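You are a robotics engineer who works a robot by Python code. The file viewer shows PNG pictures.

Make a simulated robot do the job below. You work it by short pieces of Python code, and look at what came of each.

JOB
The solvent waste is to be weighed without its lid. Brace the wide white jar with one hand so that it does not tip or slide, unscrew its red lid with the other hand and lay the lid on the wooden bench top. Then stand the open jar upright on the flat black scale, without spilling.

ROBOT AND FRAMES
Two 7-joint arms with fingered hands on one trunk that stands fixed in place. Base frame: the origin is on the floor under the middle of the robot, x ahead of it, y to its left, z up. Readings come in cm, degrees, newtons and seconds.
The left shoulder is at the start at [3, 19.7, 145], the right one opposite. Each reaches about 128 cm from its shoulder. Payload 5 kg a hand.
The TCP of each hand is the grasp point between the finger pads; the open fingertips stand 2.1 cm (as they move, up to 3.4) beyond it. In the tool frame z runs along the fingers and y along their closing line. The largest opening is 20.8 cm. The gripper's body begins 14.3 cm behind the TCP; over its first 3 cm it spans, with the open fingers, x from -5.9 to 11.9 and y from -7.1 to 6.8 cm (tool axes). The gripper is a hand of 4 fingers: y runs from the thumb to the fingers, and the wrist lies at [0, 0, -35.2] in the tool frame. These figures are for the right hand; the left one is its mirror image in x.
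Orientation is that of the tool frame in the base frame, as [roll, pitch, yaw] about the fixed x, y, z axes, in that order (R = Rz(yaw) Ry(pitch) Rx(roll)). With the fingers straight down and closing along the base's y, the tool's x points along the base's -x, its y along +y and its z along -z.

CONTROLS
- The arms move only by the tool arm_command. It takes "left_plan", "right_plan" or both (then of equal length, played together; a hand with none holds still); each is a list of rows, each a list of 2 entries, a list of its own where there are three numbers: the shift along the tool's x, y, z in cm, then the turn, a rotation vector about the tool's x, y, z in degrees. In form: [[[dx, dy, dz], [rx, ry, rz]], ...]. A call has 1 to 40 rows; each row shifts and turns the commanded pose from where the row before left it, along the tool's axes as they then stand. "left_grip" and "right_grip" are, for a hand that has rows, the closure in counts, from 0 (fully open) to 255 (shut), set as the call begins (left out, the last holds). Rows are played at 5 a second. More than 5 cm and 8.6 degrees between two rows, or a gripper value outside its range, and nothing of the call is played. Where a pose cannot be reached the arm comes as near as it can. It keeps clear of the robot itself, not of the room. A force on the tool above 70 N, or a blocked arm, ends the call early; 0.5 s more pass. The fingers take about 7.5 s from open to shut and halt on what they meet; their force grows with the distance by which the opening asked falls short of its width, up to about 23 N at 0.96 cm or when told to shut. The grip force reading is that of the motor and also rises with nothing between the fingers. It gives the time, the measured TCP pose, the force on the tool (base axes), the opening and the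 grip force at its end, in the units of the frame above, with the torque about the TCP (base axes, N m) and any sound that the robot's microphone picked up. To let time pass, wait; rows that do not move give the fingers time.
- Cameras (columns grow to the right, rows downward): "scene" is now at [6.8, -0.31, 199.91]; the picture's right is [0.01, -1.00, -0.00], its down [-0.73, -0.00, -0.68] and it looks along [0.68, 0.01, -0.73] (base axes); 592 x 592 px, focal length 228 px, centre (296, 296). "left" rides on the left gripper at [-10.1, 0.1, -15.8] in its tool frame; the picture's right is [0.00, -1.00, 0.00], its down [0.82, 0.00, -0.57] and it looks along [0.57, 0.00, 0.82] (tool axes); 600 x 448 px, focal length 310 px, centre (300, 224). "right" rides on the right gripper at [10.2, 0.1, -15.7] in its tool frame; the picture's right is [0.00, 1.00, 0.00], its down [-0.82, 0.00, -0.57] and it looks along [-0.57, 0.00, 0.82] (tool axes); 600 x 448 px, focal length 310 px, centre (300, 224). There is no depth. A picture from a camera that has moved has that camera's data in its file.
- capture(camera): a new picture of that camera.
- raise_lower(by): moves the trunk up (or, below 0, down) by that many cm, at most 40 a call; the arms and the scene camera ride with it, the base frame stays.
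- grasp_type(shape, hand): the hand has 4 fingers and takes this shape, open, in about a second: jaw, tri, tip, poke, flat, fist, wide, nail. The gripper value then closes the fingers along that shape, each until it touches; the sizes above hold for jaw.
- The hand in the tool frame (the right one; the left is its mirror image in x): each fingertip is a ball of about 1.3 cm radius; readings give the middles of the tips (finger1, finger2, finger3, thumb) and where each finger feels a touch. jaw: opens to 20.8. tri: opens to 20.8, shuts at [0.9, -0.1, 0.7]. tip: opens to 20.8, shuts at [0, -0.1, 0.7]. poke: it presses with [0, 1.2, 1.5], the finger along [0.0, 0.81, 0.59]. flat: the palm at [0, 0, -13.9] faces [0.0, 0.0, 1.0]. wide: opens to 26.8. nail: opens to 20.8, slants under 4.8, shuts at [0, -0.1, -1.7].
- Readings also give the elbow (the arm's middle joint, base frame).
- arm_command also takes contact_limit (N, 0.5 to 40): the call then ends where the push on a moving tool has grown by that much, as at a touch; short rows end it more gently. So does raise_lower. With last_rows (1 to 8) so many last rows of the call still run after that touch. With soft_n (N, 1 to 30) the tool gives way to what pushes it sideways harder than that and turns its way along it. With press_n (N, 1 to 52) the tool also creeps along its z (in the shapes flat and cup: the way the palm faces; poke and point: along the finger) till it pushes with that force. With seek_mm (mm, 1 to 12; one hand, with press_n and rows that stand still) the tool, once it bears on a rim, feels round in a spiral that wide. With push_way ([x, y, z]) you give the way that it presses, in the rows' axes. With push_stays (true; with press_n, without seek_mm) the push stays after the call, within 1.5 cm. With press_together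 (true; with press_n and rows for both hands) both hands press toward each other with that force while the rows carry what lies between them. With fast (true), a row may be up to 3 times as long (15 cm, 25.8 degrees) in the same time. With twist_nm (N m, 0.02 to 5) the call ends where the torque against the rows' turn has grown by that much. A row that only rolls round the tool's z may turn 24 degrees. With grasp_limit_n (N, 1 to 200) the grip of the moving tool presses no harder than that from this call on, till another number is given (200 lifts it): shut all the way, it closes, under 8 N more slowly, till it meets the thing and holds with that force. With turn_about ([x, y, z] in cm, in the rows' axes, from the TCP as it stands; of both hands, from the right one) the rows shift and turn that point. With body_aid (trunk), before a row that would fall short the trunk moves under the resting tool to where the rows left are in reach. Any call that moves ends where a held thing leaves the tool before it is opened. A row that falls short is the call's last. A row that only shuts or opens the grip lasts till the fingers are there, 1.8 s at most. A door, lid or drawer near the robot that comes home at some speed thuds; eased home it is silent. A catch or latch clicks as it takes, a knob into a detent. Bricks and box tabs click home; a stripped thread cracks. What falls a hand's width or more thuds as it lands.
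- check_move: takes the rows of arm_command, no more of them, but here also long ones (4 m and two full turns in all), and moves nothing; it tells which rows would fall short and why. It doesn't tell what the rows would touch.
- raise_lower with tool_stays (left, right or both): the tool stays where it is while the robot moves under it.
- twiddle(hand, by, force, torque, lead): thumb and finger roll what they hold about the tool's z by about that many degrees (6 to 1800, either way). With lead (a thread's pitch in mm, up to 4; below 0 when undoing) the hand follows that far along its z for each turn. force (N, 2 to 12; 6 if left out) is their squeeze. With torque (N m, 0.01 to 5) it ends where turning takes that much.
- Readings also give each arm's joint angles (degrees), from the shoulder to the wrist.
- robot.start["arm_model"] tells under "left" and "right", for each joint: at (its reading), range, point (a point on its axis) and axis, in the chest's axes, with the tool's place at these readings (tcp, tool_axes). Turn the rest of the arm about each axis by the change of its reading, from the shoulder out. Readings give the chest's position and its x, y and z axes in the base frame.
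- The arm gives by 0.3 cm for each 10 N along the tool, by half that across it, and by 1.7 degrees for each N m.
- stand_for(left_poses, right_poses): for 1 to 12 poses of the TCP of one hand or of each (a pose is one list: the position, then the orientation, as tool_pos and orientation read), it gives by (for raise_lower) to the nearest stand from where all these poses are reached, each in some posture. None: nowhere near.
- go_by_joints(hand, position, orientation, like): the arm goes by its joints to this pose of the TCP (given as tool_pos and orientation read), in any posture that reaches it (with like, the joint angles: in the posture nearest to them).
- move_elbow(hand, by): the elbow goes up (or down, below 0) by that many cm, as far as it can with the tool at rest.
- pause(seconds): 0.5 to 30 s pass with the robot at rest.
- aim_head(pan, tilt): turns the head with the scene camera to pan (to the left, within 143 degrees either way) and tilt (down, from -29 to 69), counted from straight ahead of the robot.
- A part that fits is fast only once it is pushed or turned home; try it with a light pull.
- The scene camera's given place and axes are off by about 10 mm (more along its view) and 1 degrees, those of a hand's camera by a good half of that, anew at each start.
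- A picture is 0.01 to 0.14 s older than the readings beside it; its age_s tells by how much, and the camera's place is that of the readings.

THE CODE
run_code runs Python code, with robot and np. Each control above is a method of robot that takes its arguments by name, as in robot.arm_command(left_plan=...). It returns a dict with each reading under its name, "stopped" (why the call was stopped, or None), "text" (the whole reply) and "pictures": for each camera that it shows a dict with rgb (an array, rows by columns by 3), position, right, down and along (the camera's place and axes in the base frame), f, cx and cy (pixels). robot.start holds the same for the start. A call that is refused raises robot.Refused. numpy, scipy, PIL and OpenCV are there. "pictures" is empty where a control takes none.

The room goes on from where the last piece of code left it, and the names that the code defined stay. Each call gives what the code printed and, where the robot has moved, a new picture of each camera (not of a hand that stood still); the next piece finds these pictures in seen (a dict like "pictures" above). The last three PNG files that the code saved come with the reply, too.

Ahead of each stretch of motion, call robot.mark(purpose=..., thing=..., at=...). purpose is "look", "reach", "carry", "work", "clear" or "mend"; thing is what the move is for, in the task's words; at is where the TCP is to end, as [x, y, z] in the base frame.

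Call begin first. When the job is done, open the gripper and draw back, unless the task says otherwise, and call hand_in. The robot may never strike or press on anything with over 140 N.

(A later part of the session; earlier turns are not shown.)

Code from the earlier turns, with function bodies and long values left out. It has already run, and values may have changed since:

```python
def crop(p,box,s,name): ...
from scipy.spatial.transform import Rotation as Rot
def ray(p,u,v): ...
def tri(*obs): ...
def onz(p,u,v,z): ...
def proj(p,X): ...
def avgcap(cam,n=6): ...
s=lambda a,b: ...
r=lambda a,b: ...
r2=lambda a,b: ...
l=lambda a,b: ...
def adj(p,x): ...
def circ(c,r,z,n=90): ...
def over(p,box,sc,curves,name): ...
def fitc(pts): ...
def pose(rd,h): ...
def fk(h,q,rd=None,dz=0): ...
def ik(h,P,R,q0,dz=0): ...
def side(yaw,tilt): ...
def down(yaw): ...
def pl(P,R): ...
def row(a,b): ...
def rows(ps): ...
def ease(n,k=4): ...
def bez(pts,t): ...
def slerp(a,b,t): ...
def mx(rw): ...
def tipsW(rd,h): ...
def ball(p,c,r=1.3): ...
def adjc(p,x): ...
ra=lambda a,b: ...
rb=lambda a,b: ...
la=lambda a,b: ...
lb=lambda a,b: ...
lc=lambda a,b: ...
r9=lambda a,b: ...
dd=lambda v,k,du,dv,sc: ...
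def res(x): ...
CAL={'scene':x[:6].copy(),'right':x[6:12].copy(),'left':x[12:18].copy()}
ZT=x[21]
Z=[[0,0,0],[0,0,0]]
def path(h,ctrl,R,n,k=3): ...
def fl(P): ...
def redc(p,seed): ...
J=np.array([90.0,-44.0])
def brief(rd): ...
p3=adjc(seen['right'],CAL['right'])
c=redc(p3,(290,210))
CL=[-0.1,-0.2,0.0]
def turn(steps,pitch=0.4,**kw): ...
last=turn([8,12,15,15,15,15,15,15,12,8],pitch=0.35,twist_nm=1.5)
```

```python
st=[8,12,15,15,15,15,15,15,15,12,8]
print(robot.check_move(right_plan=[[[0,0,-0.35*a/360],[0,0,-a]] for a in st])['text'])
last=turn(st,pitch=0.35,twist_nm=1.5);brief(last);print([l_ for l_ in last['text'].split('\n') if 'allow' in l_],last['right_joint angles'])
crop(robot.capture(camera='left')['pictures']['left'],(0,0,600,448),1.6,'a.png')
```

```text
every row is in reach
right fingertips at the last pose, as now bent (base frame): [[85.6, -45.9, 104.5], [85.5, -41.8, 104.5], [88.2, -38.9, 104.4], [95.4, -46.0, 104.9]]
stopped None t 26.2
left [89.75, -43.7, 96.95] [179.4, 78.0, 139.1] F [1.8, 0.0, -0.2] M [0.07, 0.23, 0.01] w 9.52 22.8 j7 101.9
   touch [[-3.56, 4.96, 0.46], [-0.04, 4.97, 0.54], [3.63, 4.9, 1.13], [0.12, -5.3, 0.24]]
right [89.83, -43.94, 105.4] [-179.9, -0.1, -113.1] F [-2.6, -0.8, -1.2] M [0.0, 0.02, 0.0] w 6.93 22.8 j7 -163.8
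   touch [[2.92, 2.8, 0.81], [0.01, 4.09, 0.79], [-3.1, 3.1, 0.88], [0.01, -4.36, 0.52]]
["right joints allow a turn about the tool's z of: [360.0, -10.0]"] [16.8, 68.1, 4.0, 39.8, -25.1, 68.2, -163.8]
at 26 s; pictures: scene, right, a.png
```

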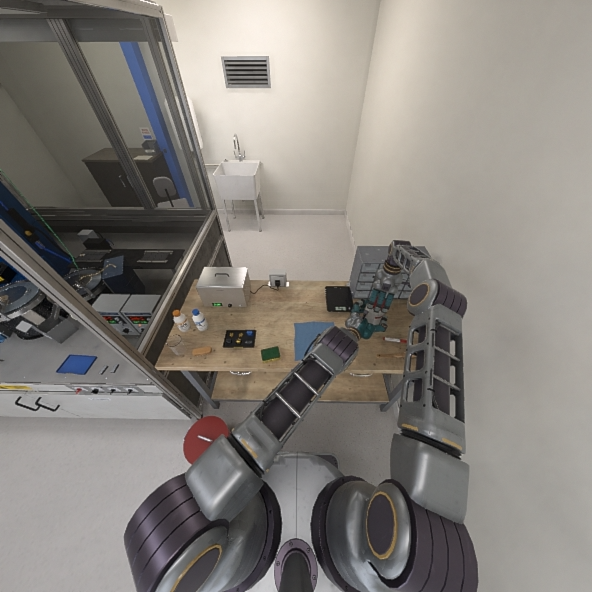

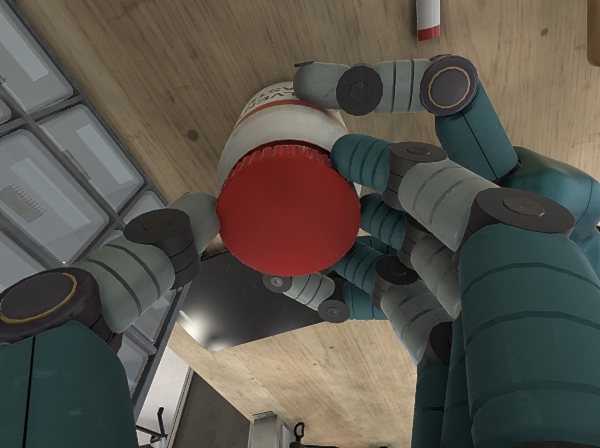

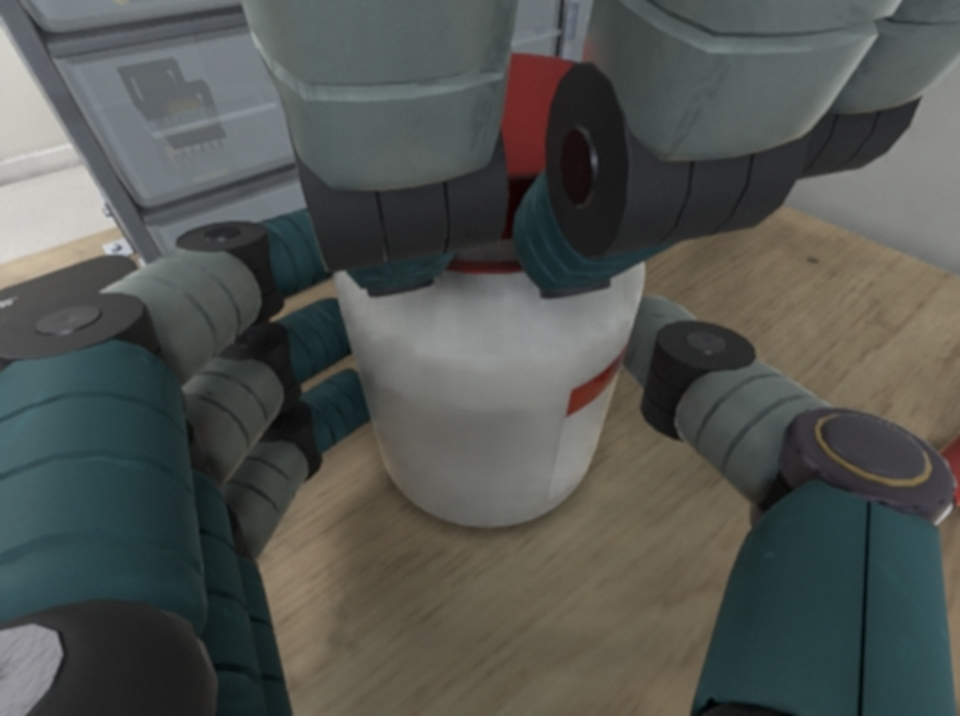

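```python
robot.mark(purpose='work',thing='red lid',at=fl(np.array(last['right_tool_pos'])+[0,0,3.2]))
last=robot.arm_command(right_plan=[[[0,0,-a],[0,0,0]] for a in[0.08,0.1,0.12,0.15,0.2,0.25,0.35,0.45,0.5,0.5,0.5]],contact_limit=4);brief(last)
crop(robot.capture(camera='left')['pictures']['left'],(0,0,600,448),1.6,'a.png')
```

```text
stopped None t 28.8
left [89.72, -43.69, 96.99] [178.7, 78.1, 138.5] F [0.0, 0.7, 0.9] M [0.07, 0.09, -0.02] w 9.52 22.9 j7 101.7
   touch [[-3.56, 4.86, 0.52], [0.02, 5.04, 0.55], [3.59, 4.91, 1.13], [0.03, -5.3, 0.18]]
right [89.8, -43.91, 108.52] [-179.5, 0.2, -113.2] F [-0.3, 0.1, -0.1] M [0.01, -0.03, 0.0] w 6.93 23.2 j7 -163.4
   touch [[2.89, 2.77, 0.81], [0.02, 4.05, 0.81], [-3.0, 3.1, 0.89], [0.0, -4.43, 0.54]]
at 29 s; pictures: scene, right, a.png
```

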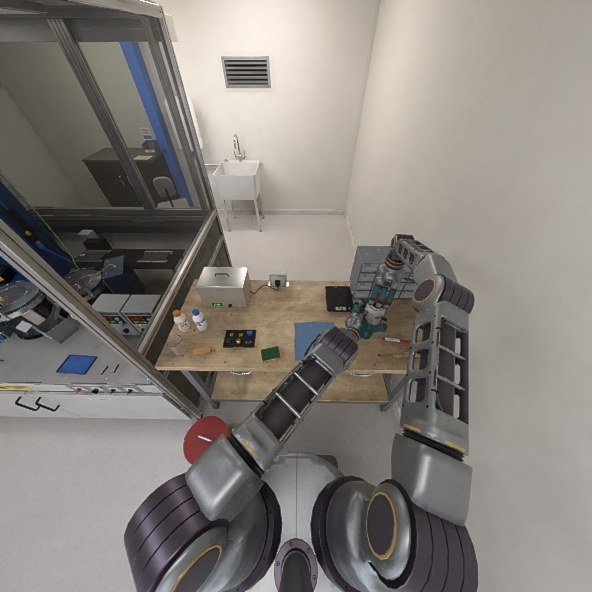

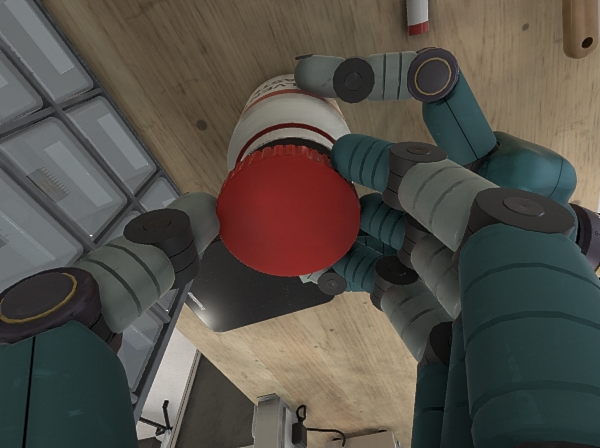

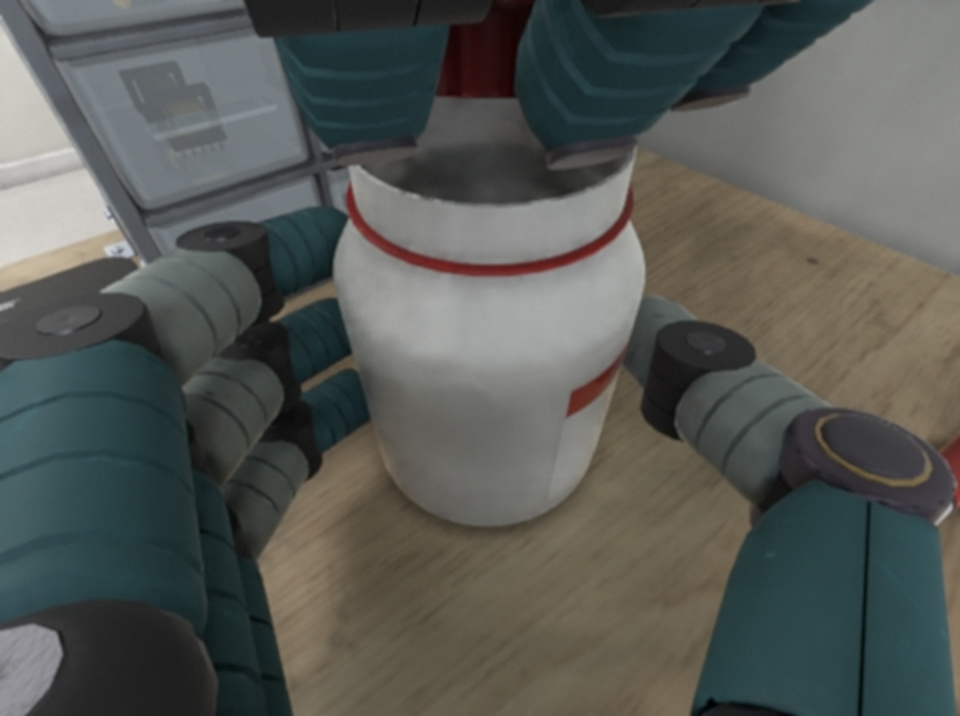

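```python
LP=np.array([84,-62,93.3])
rp=path('right',[[87,-55,110.5],[84,-63,109.5],[84,-62,103],LP],down(203),15)
print(mx(rows(rp)));print(robot.check_move(right_plan=rows(rp)+[[[0,0,1.3],[0,0,0]]])['text'])
pL,RLn=pose(last,'left');th=pL+RLn.apply(np.array([[0,-6.4,0.5],[0,-7,-1],[0,-7.6,-2.6],[0,-8,-5],[0,-8.3,-8]]))
f=np.array(last['right_fingertips']);f=np.r_[f,f*[1,1,0]+np.sign(f[:,1:2])*[0,1.6,0]+[0,0,-2.4],f*[1,1,0]+np.sign(f[:,1:2])*[0,2.8,0]+[0,0,-7.5]]
for p,R in rp:
    w=p+R.apply(f);dj=np.hypot(np.maximum(np.linalg.norm(w[:,:2]-J,axis=1)-5.2,0),np.maximum(w[:,2]-105,0)).min()-1.4
    print(np.round(p,1),round(dj,1),round(np.linalg.norm(w[:,None]-th,axis=2).min()-3.3,1))
```

```text
[3.14 3.37]
right hand would fall short: row 15 (row 15: the arm is stretched; short by 0.9 cm and 1.0 degrees; the last pose is in reach with the trunk moved by -5.0 cm; with body_aid the robot looks for a place from which the rows are in reach)
right fingertips at the last pose, as now bent (base frame): [[79.2, -60.4, 91.3], [81.9, -57.4, 91.3], [85.9, -57.1, 91.2], [86.1, -67.2, 91.6]]
[ 89.8 -43.9 108.5] 1.2 7.3
[ 89.5 -45.  108.7] 1.4 7.3
[ 88.9 -47.2 109. ] 1.7 7.5
[ 88.1 -50.2 109.3] 2.0 7.6
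[ 87.3 -52.9 109.3] 2.0 7.9
[ 86.6 -55.3 109. ] 2.4 7.8
[ 85.9 -57.2 108.5] 3.3 7.7
[ 85.4 -58.8 107.6] 4.3 7.5
[ 84.9 -60.1 106.4] 5.3 7.2
[ 84.5 -61.  105. ] 5.8 6.6
[ 84.3 -61.5 103.2] 5.9 5.9
[ 84.1 -61.9 101.1] 6.0 5.2
[ 84.  -62.   98.8] 5.5 4.6
[ 84.  -62.   96.2] 5.2 3.6
[ 84.  -62.   94.3] 5.1 3.3
[ 84.  -62.   93.3] 5.0 3.4
at 29 s; pictures: scene
```

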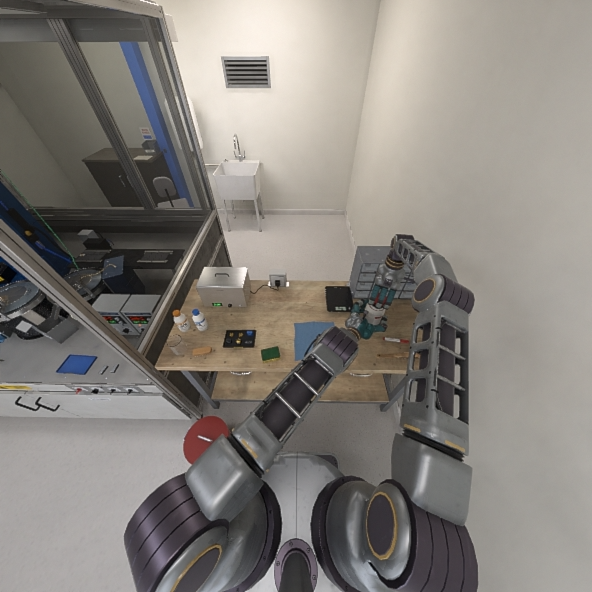

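```python
LP=np.array([82.6,-61,93.4])
rp=path('right',[[87,-55,110.5],[83,-62.5,109.5],[82.6,-61,103],LP],down(190),15)
c=robot.check_move(right_plan=rows(rp)+[[[0,0,1.3],[0,0,0]]])['text'];print(mx(rows(rp)),c)
q,e=ik('right',LP-[0,0,1.2],down(190),np.array(last['right_joint angles']));print(np.round(q),e)
if c.startswith('every row'):
    robot.mark(purpose='carry',thing='red lid',at=fl(LP-[0,0,1.1]))
    last=robot.arm_command(right_plan=rows(rp));brief(last);print(last['right_joint angles'],last['chest position'])
    crop(robot.capture(camera='left')['pictures']['left'],(0,0,600,448),1.6,'a.png')
```

```text
[3.12 4.37] every row is in reach
right fingertips at the last pose, as now bent (base frame): [[78.3, -58.4, 91.4], [81.7, -56.1, 91.4], [85.5, -56.7, 91.3], [83.5, -66.6, 91.7]]
[  29.   78.   -2.   29.  -18.   64. -123.] 0.0009610962546459589
stopped None t 32.3
left [89.73, -43.69, 96.98] [178.5, 78.3, 138.3] F [-0.6, 0.8, 0.4] M [0.07, 0.09, -0.02] w 9.53 23.6 j7 101.6
   touch [[-3.68, 4.8, 0.48], [0.07, 5.0, 0.49], [3.63, 4.8, 1.04], [0.12, -5.38, 0.26]]
right [82.43, -61.19, 93.51] [-179.9, -0.2, -169.6] F [0.4, -1.1, 0.6] M [0.0, 0.01, 0.04] w 6.93 23.2 j7 -122.6
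   touch [[2.93, 2.74, 0.77], [-0.01, 4.14, 0.81], [-3.02, 3.13, 0.88], [-0.04, -4.41, 0.54]]
[28.3, 74.4, -2.6, 33.8, -17.1, 62.9, -122.6] [0.64, -0.54, 145.2]
at 32 s; pictures: scene, right, a.png
```

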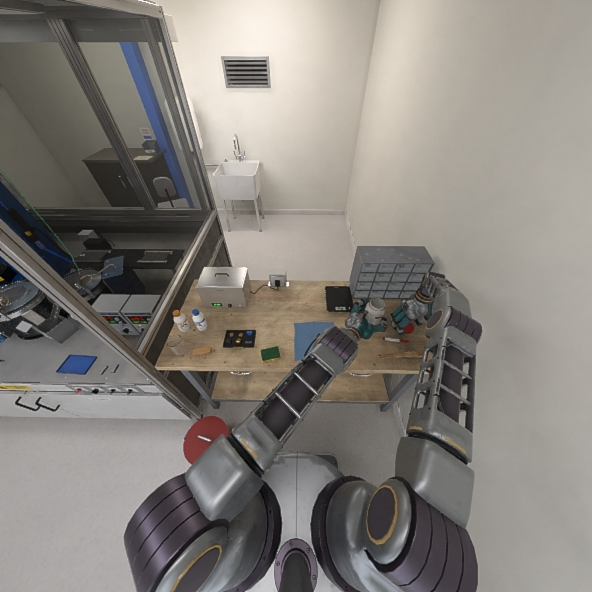

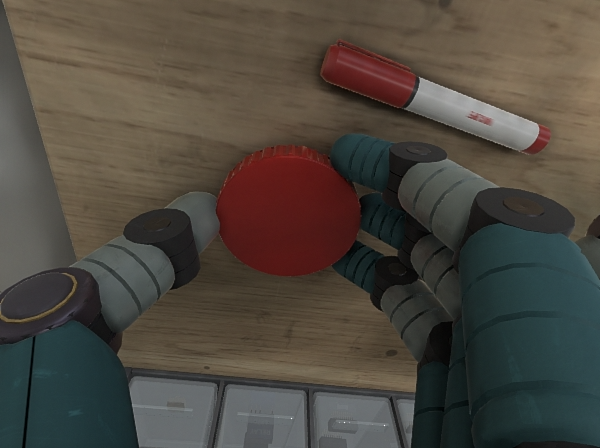

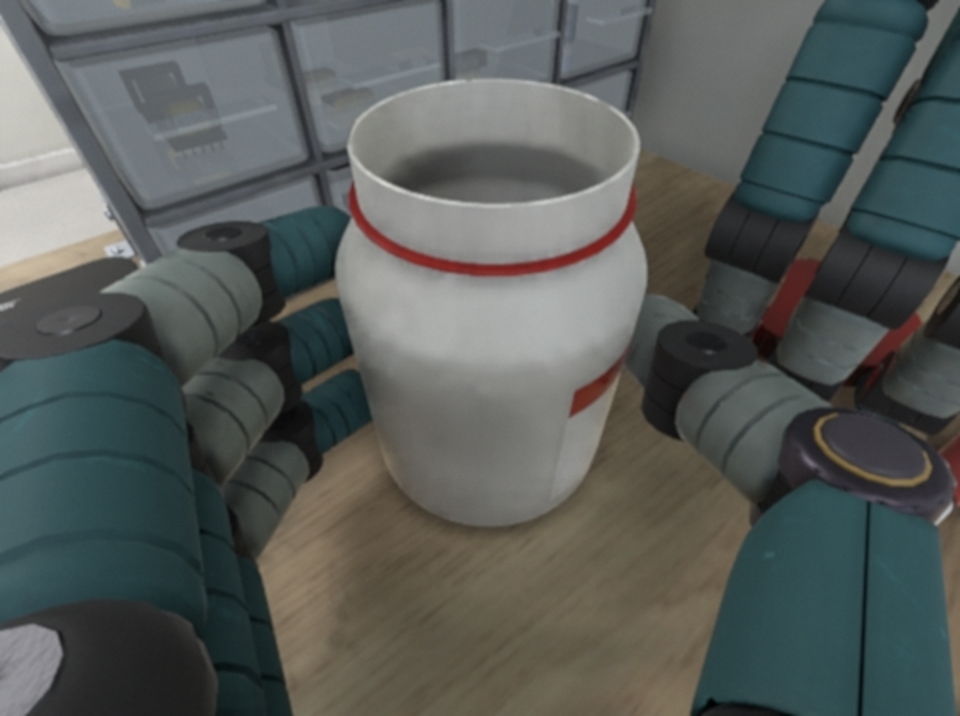

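```python
last=robot.arm_command(right_plan=[[[0,0,a],[0,0,0]] for a in[0.3,0.3,0.2,0.15,0.1,0.1,0.1,0.1,0.1]],contact_limit=2.5);brief(last)
```

```text
stopped stopped in row 7 (right hand): the force on the tool changed by as much as was asked; the commanded pose now lies on the row's line, as far along as the tool got t 34.3
left [89.72, -43.69, 96.98] [178.5, 78.3, 138.3] F [-0.7, 0.4, 0.4] M [0.06, 0.07, -0.01] w 9.53 22.9 j7 101.6
   touch [[-3.58, 4.85, 0.42], [-0.03, 5.01, 0.49], [3.58, 4.78, 1.03], [0.11, -5.22, 0.3]]
right [82.62, -61.14, 92.43] [179.8, -0.4, -170.0] F [1.2, -0.5, 0.2] M [0.05, -0.06, -0.02] w 6.93 23.1 j7 -122.4
   touch [[2.87, 2.8, 0.78], [-0.05, 4.1, 0.79], [-3.11, 3.09, 1.02], [0.03, -4.38, 0.5]]
>> stopped in row 7 (right hand): the force on the tool changed by as much as was asked; the commanded pose now lies on the row's line, as far along as the tool got
at 34 s; pictures: scene, right
```

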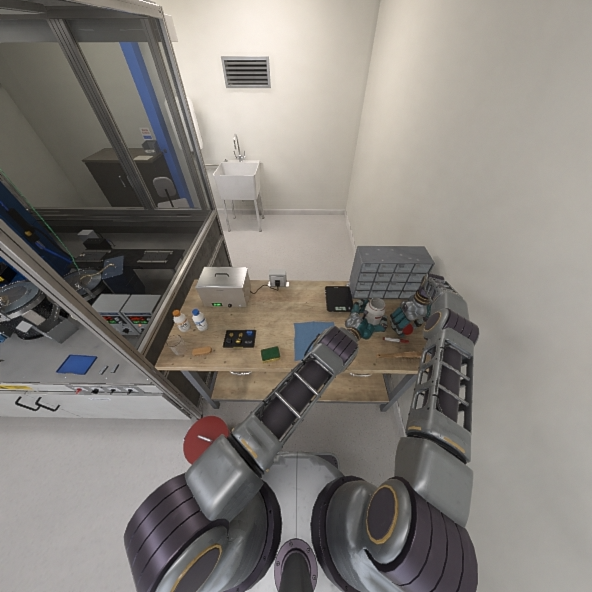

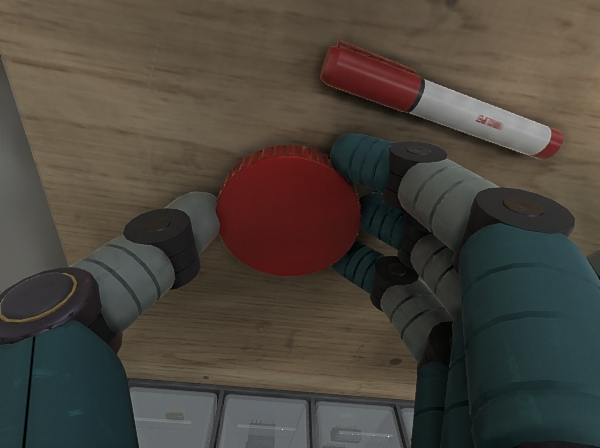

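```python
RP=np.array([72,-59,113])
robot.mark(purpose='clear',thing='red lid',at=fl(RP))
last=robot.arm_command(right_plan=[Z],right_grip=132);brief(last);print(last['right_fingertips'])
```

```text
stopped None t 36.8
left [89.72, -43.69, 96.98] [178.5, 78.3, 138.3] F [-0.21, 0.04, 0.59] M [0.06, 0.11, 0.02] w 9.52 22.6 j7 101.6
   touch [[-3.57, 4.81, 0.47], [0.01, 4.98, 0.46], [3.61, 4.83, 0.95], [0.04, -5.34, 0.3]]
right [82.61, -61.12, 92.42] [179.9, -0.4, -170.2] F [-0.07, -0.04, 0.25] M [-0.03, 0.02, 0.02] w 10.06 0.1 j7 -122.4
   touch None
[[3.69, 6.3, 0.74], [0.04, 6.4, 0.88], [-3.78, 6.28, 0.72], [0.02, -6.59, 0.61]]
at 37 s; pictures: scene, right
```

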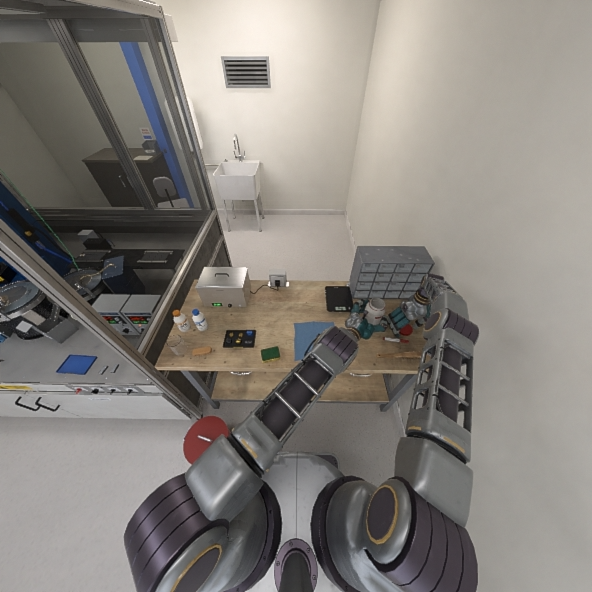

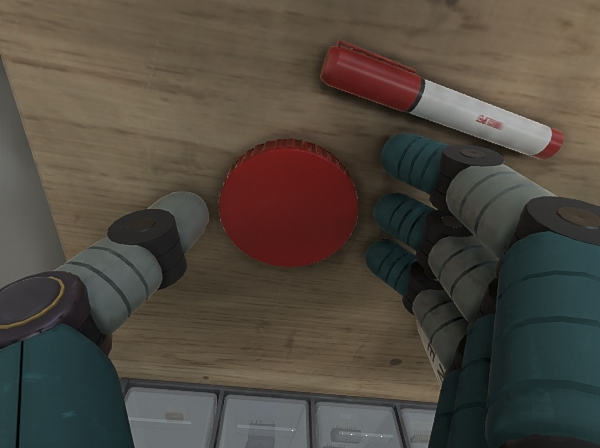

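```python
pL,RL0=pose(last,'left');off=pL-np.r_[J,0];SC=np.array([105.2,-26.4])
n=26;T=ease(n,5)
jp=[bez([[*J,0],[*J,7],[90.5,-41,5],[95,-27,5],[*SC,5.5],[*SC,2.9]],t) for t in T]
sm=lambda t:t*t*(3-2*t)
lp=[(j+Rot.from_euler('z',12*sm(t),degrees=True).apply(off),Rot.from_euler('z',12*sm(t),degrees=True)*RL0) for j,t in zip(jp,T)]
p0=pose(last,'right')[0];RP=np.array([68,-59,114])
rp=path('right',[p0+[0,0,10],p0+[-1,0,19],RP],down(212),n,4)
print(mx(rows(lp)),mx(rows(rp)))
print('cab clearance',min(np.linalg.norm(j[:2]-[106,-35]) for j in jp)-5.2,'height at scale edge',[round(j[2],1) for j in jp if np.linalg.norm(j[:2]-[94.7,-34.2])<7][:2])
c=robot.check_move(left_plan=rows(lp),right_plan=rows(rp))['text'];print(c)
if c.startswith('every row'):
    robot.mark(purpose='carry',thing='open jar',at=fl(lp[-1][0]-[0,0,1.1]))
    last=robot.arm_command(left_plan=rows(lp),right_plan=rows(rp));brief(last)
```

```text
[1.73 0.82] [1.59 0.97]
cab clearance 3.287632956605786 height at scale edge [np.float64(5.0), np.float64(5.1)]
every row is in reach
left fingertips at the last pose, as now bent (base frame): [[109.0, -21.8, 103.4], [108.4, -21.2, 99.8], [107.7, -21.0, 96.1], [102.3, -32.1, 99.8]]
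right fingertips at the last pose, as now bent (base frame): [[61.3, -55.7, 113.1], [64.4, -53.6, 113.1], [67.6, -51.7, 113.1], [71.4, -64.6, 113.4]]
stopped None t 43.2
left [104.82, -26.18, 100.12] [179.0, 78.2, 150.6] F [-0.7, -0.1, -1.0] M [0.02, 0.09, 0.06] w 9.53 23.4 j7 104.3
   touch [[-3.58, 4.86, 0.54], [-0.02, 4.99, 0.53], [3.61, 4.78, 1.1], [0.11, -5.21, 0.3]]
right [67.79, -58.94, 113.98] [-179.7, 0.0, -147.9] F [0.9, 0.5, 0.2] M [0.0, -0.02, -0.03] w 10.05 0.1 j7 -137.8
   touch None
at 43 s; pictures: scene, right, left
```

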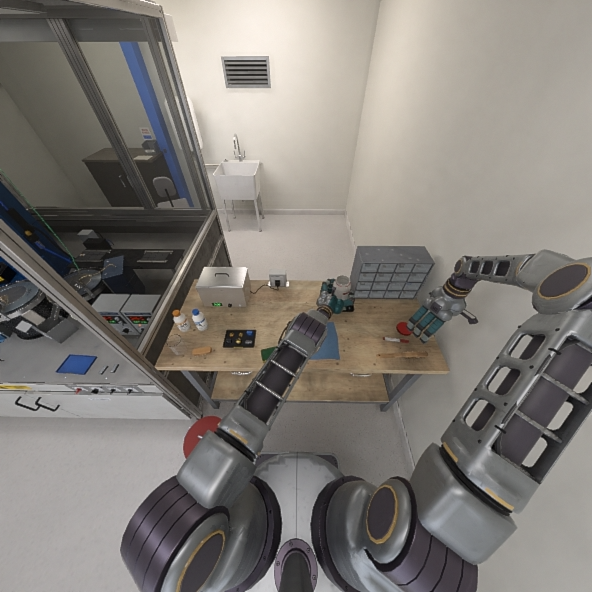

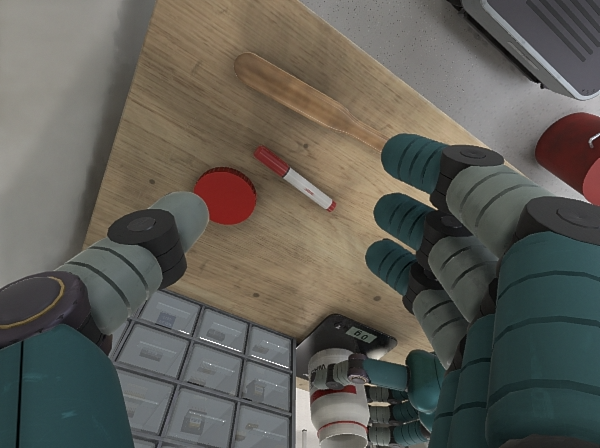

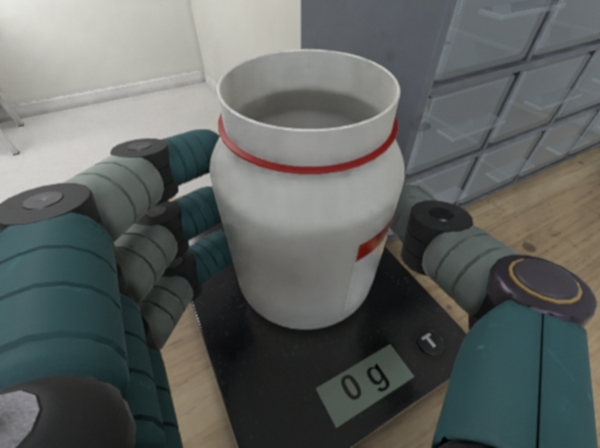

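```python
p,R=pose(last,'left');dn=R.inv().apply([0,0,-1.0])
last=robot.arm_command(left_plan=[[fl(dn*a*1.0),[0,0,0]] for a in[0.3,0.3,0.25,0.15,0.12,0.1,0.1,0.1,0.1,0.1,0.1,0.1,0.1]],contact_limit=2.5);brief(last)
```

```text
stopped stopped in row 8 (left hand): the force on the tool changed by as much as was asked; the commanded pose now lies on the row's line, as far along as the tool got t 45.3
left [104.87, -26.07, 98.77] [179.1, 77.9, 150.9] F [0.5, 0.9, -0.7] M [0.02, 0.06, 0.01] w 9.53 22.6 j7 103.9
   touch [[-3.54, 4.82, 0.51], [0.08, 5.01, 0.53], [3.64, 4.9, 1.1], [0.09, -5.21, 0.32]]
right [67.79, -58.95, 113.98] [-179.7, 0.0, -147.9] F [-0.1, -0.5, 0.1] M [0.0, -0.03, 0.01] w 10.05 0.0 j7 -137.8
   touch None
>> stopped in row 8 (left hand): the force on the tool changed by as much as was asked; the commanded pose now lies on the row's line, as far along as the tool got
at 45 s; pictures: scene, left
```

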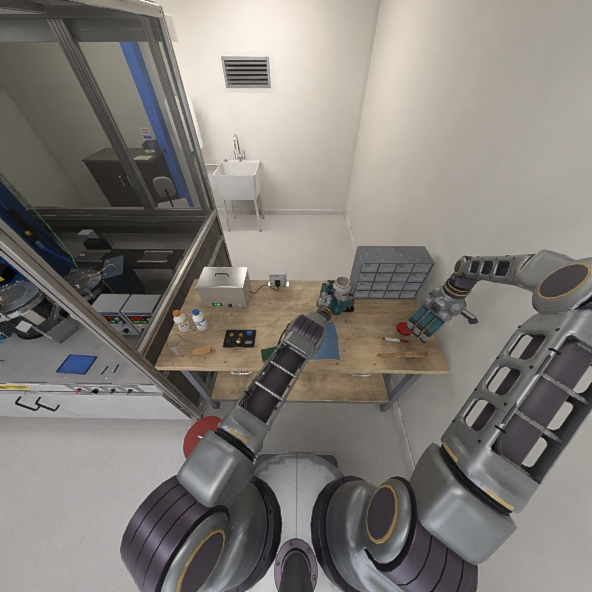

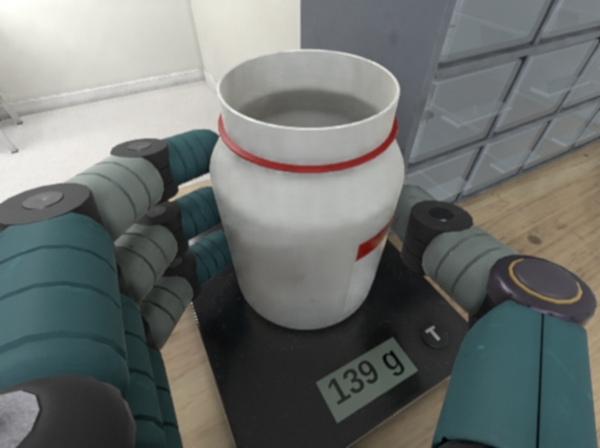

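```python
p,R=pose(last,'left');d=R.apply([0,0,1.0]);d[2]=0;d/=np.linalg.norm(d);E=p-19*d+[0,0,8]
robot.mark(purpose='clear',thing='open jar',at=fl(E))
last=robot.arm_command(left_plan=[Z],left_grip=85);brief(last)
if not last.get('left_touch') and last['left_grip_width']>13:
    lp=path('left',[p-11*d+[0,0,1.5],E],R,10)
    c=robot.check_move(left_plan=rows(lp))['text'];print(c)
    if c.startswith('every row'):
        last=robot.arm_command(left_plan=rows(lp));brief(last)
crop(robot.capture(camera='right')['pictures']['right'],(0,0,600,448),1.6,'a.png')
S9=avgcap('scene');crop(S9,(280,230,460,390),6,'b.png')
```

```text
stopped None t 47.0
left [104.89, -26.07, 98.81] [178.9, 78.2, 150.6] F [0.05, -0.01, -0.46] M [-0.02, -0.01, 0.0] w 13.67 0.0 j7 103.9
   touch None
right [67.79, -58.95, 113.99] [-179.7, 0.0, -147.9] F [0.08, -0.09, -0.03] M [-0.02, 0.01, -0.03] w 10.05 0.1 j7 -137.8
   touch None
every row is in reach
left fingertips at the last pose, as now bent (base frame): [[93.3, -10.7, 110.2], [92.7, -10.3, 106.6], [92.1, -10.0, 102.9], [84.6, -24.9, 106.6]]
stopped None t 50.2
left [88.15, -17.11, 106.7] [178.7, 78.0, 150.5] F [0.4, 0.2, 0.3] M [-0.03, 0.01, 0.01] w 13.67 0.1 j7 102.5
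   touch None
right [67.79, -58.95, 113.99] [-179.7, 0.0, -147.9] F [0.4, 0.3, 0.6] M [-0.02, 0.05, 0.01] w 10.05 0.1 j7 -137.7
   touch None
at 50 s; pictures: scene, left, a.png, b.png
```

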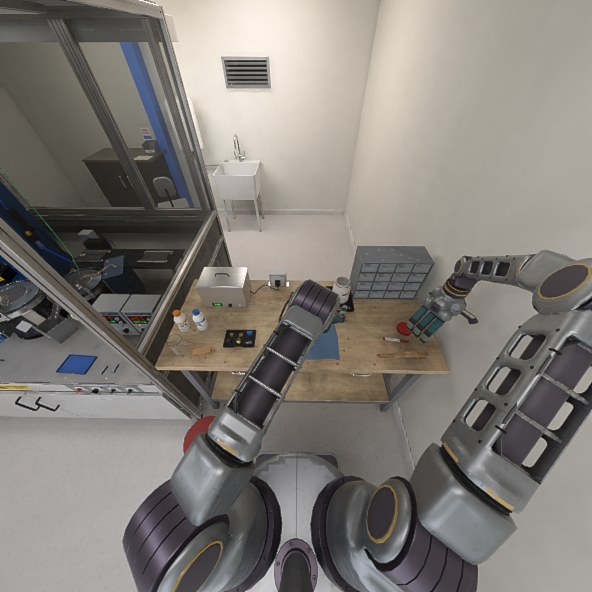

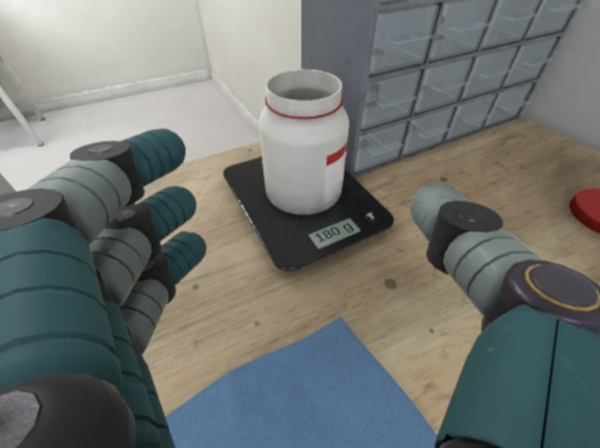

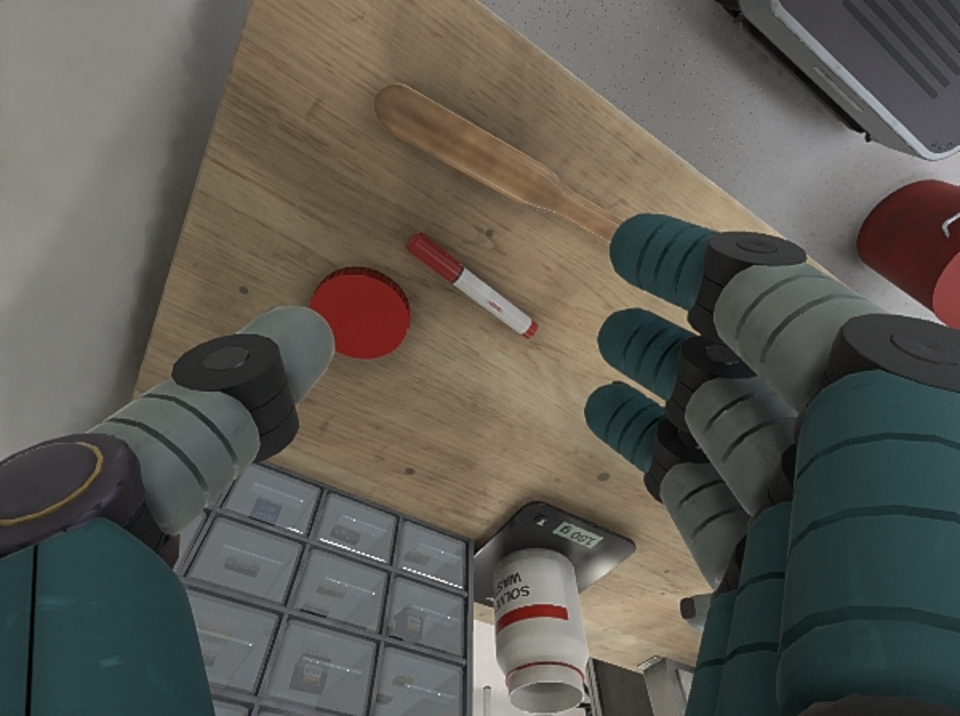

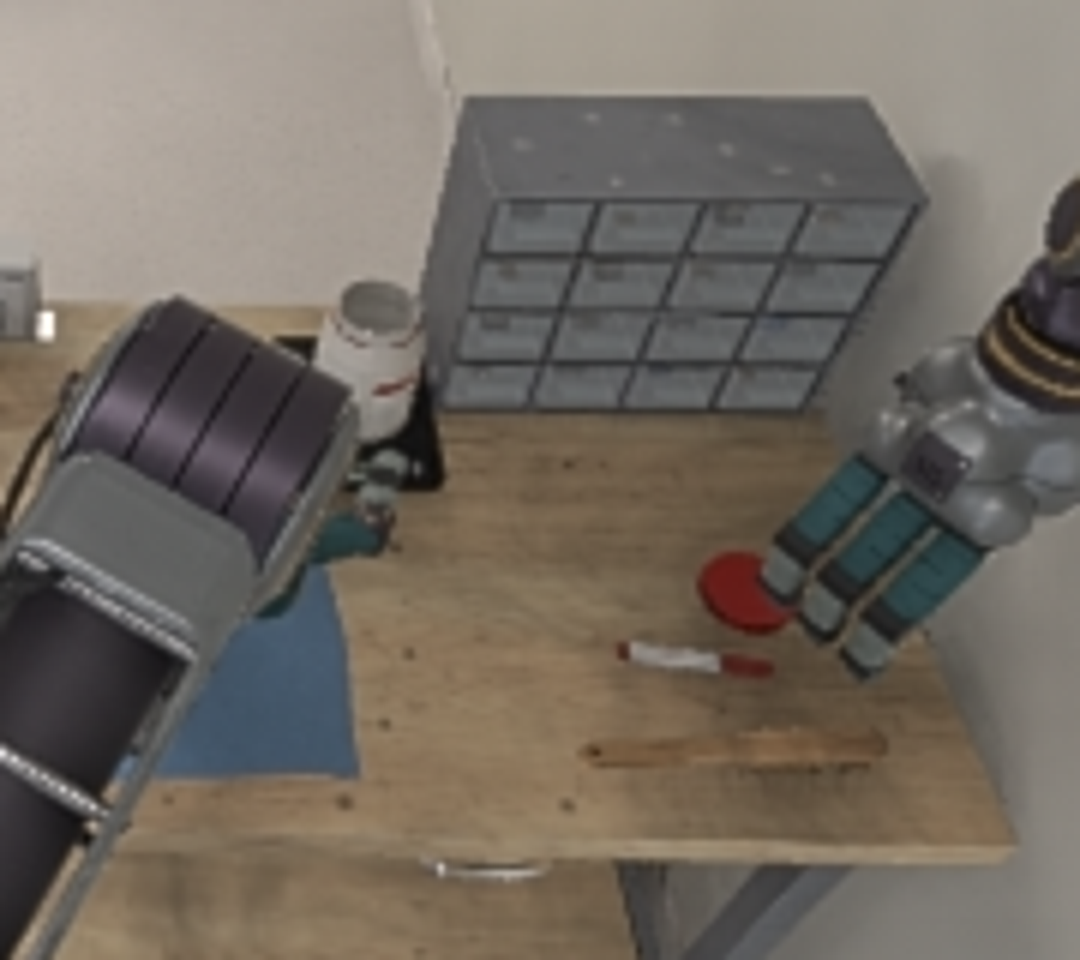

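Request:
hand_in()

```text
Handed in.
```

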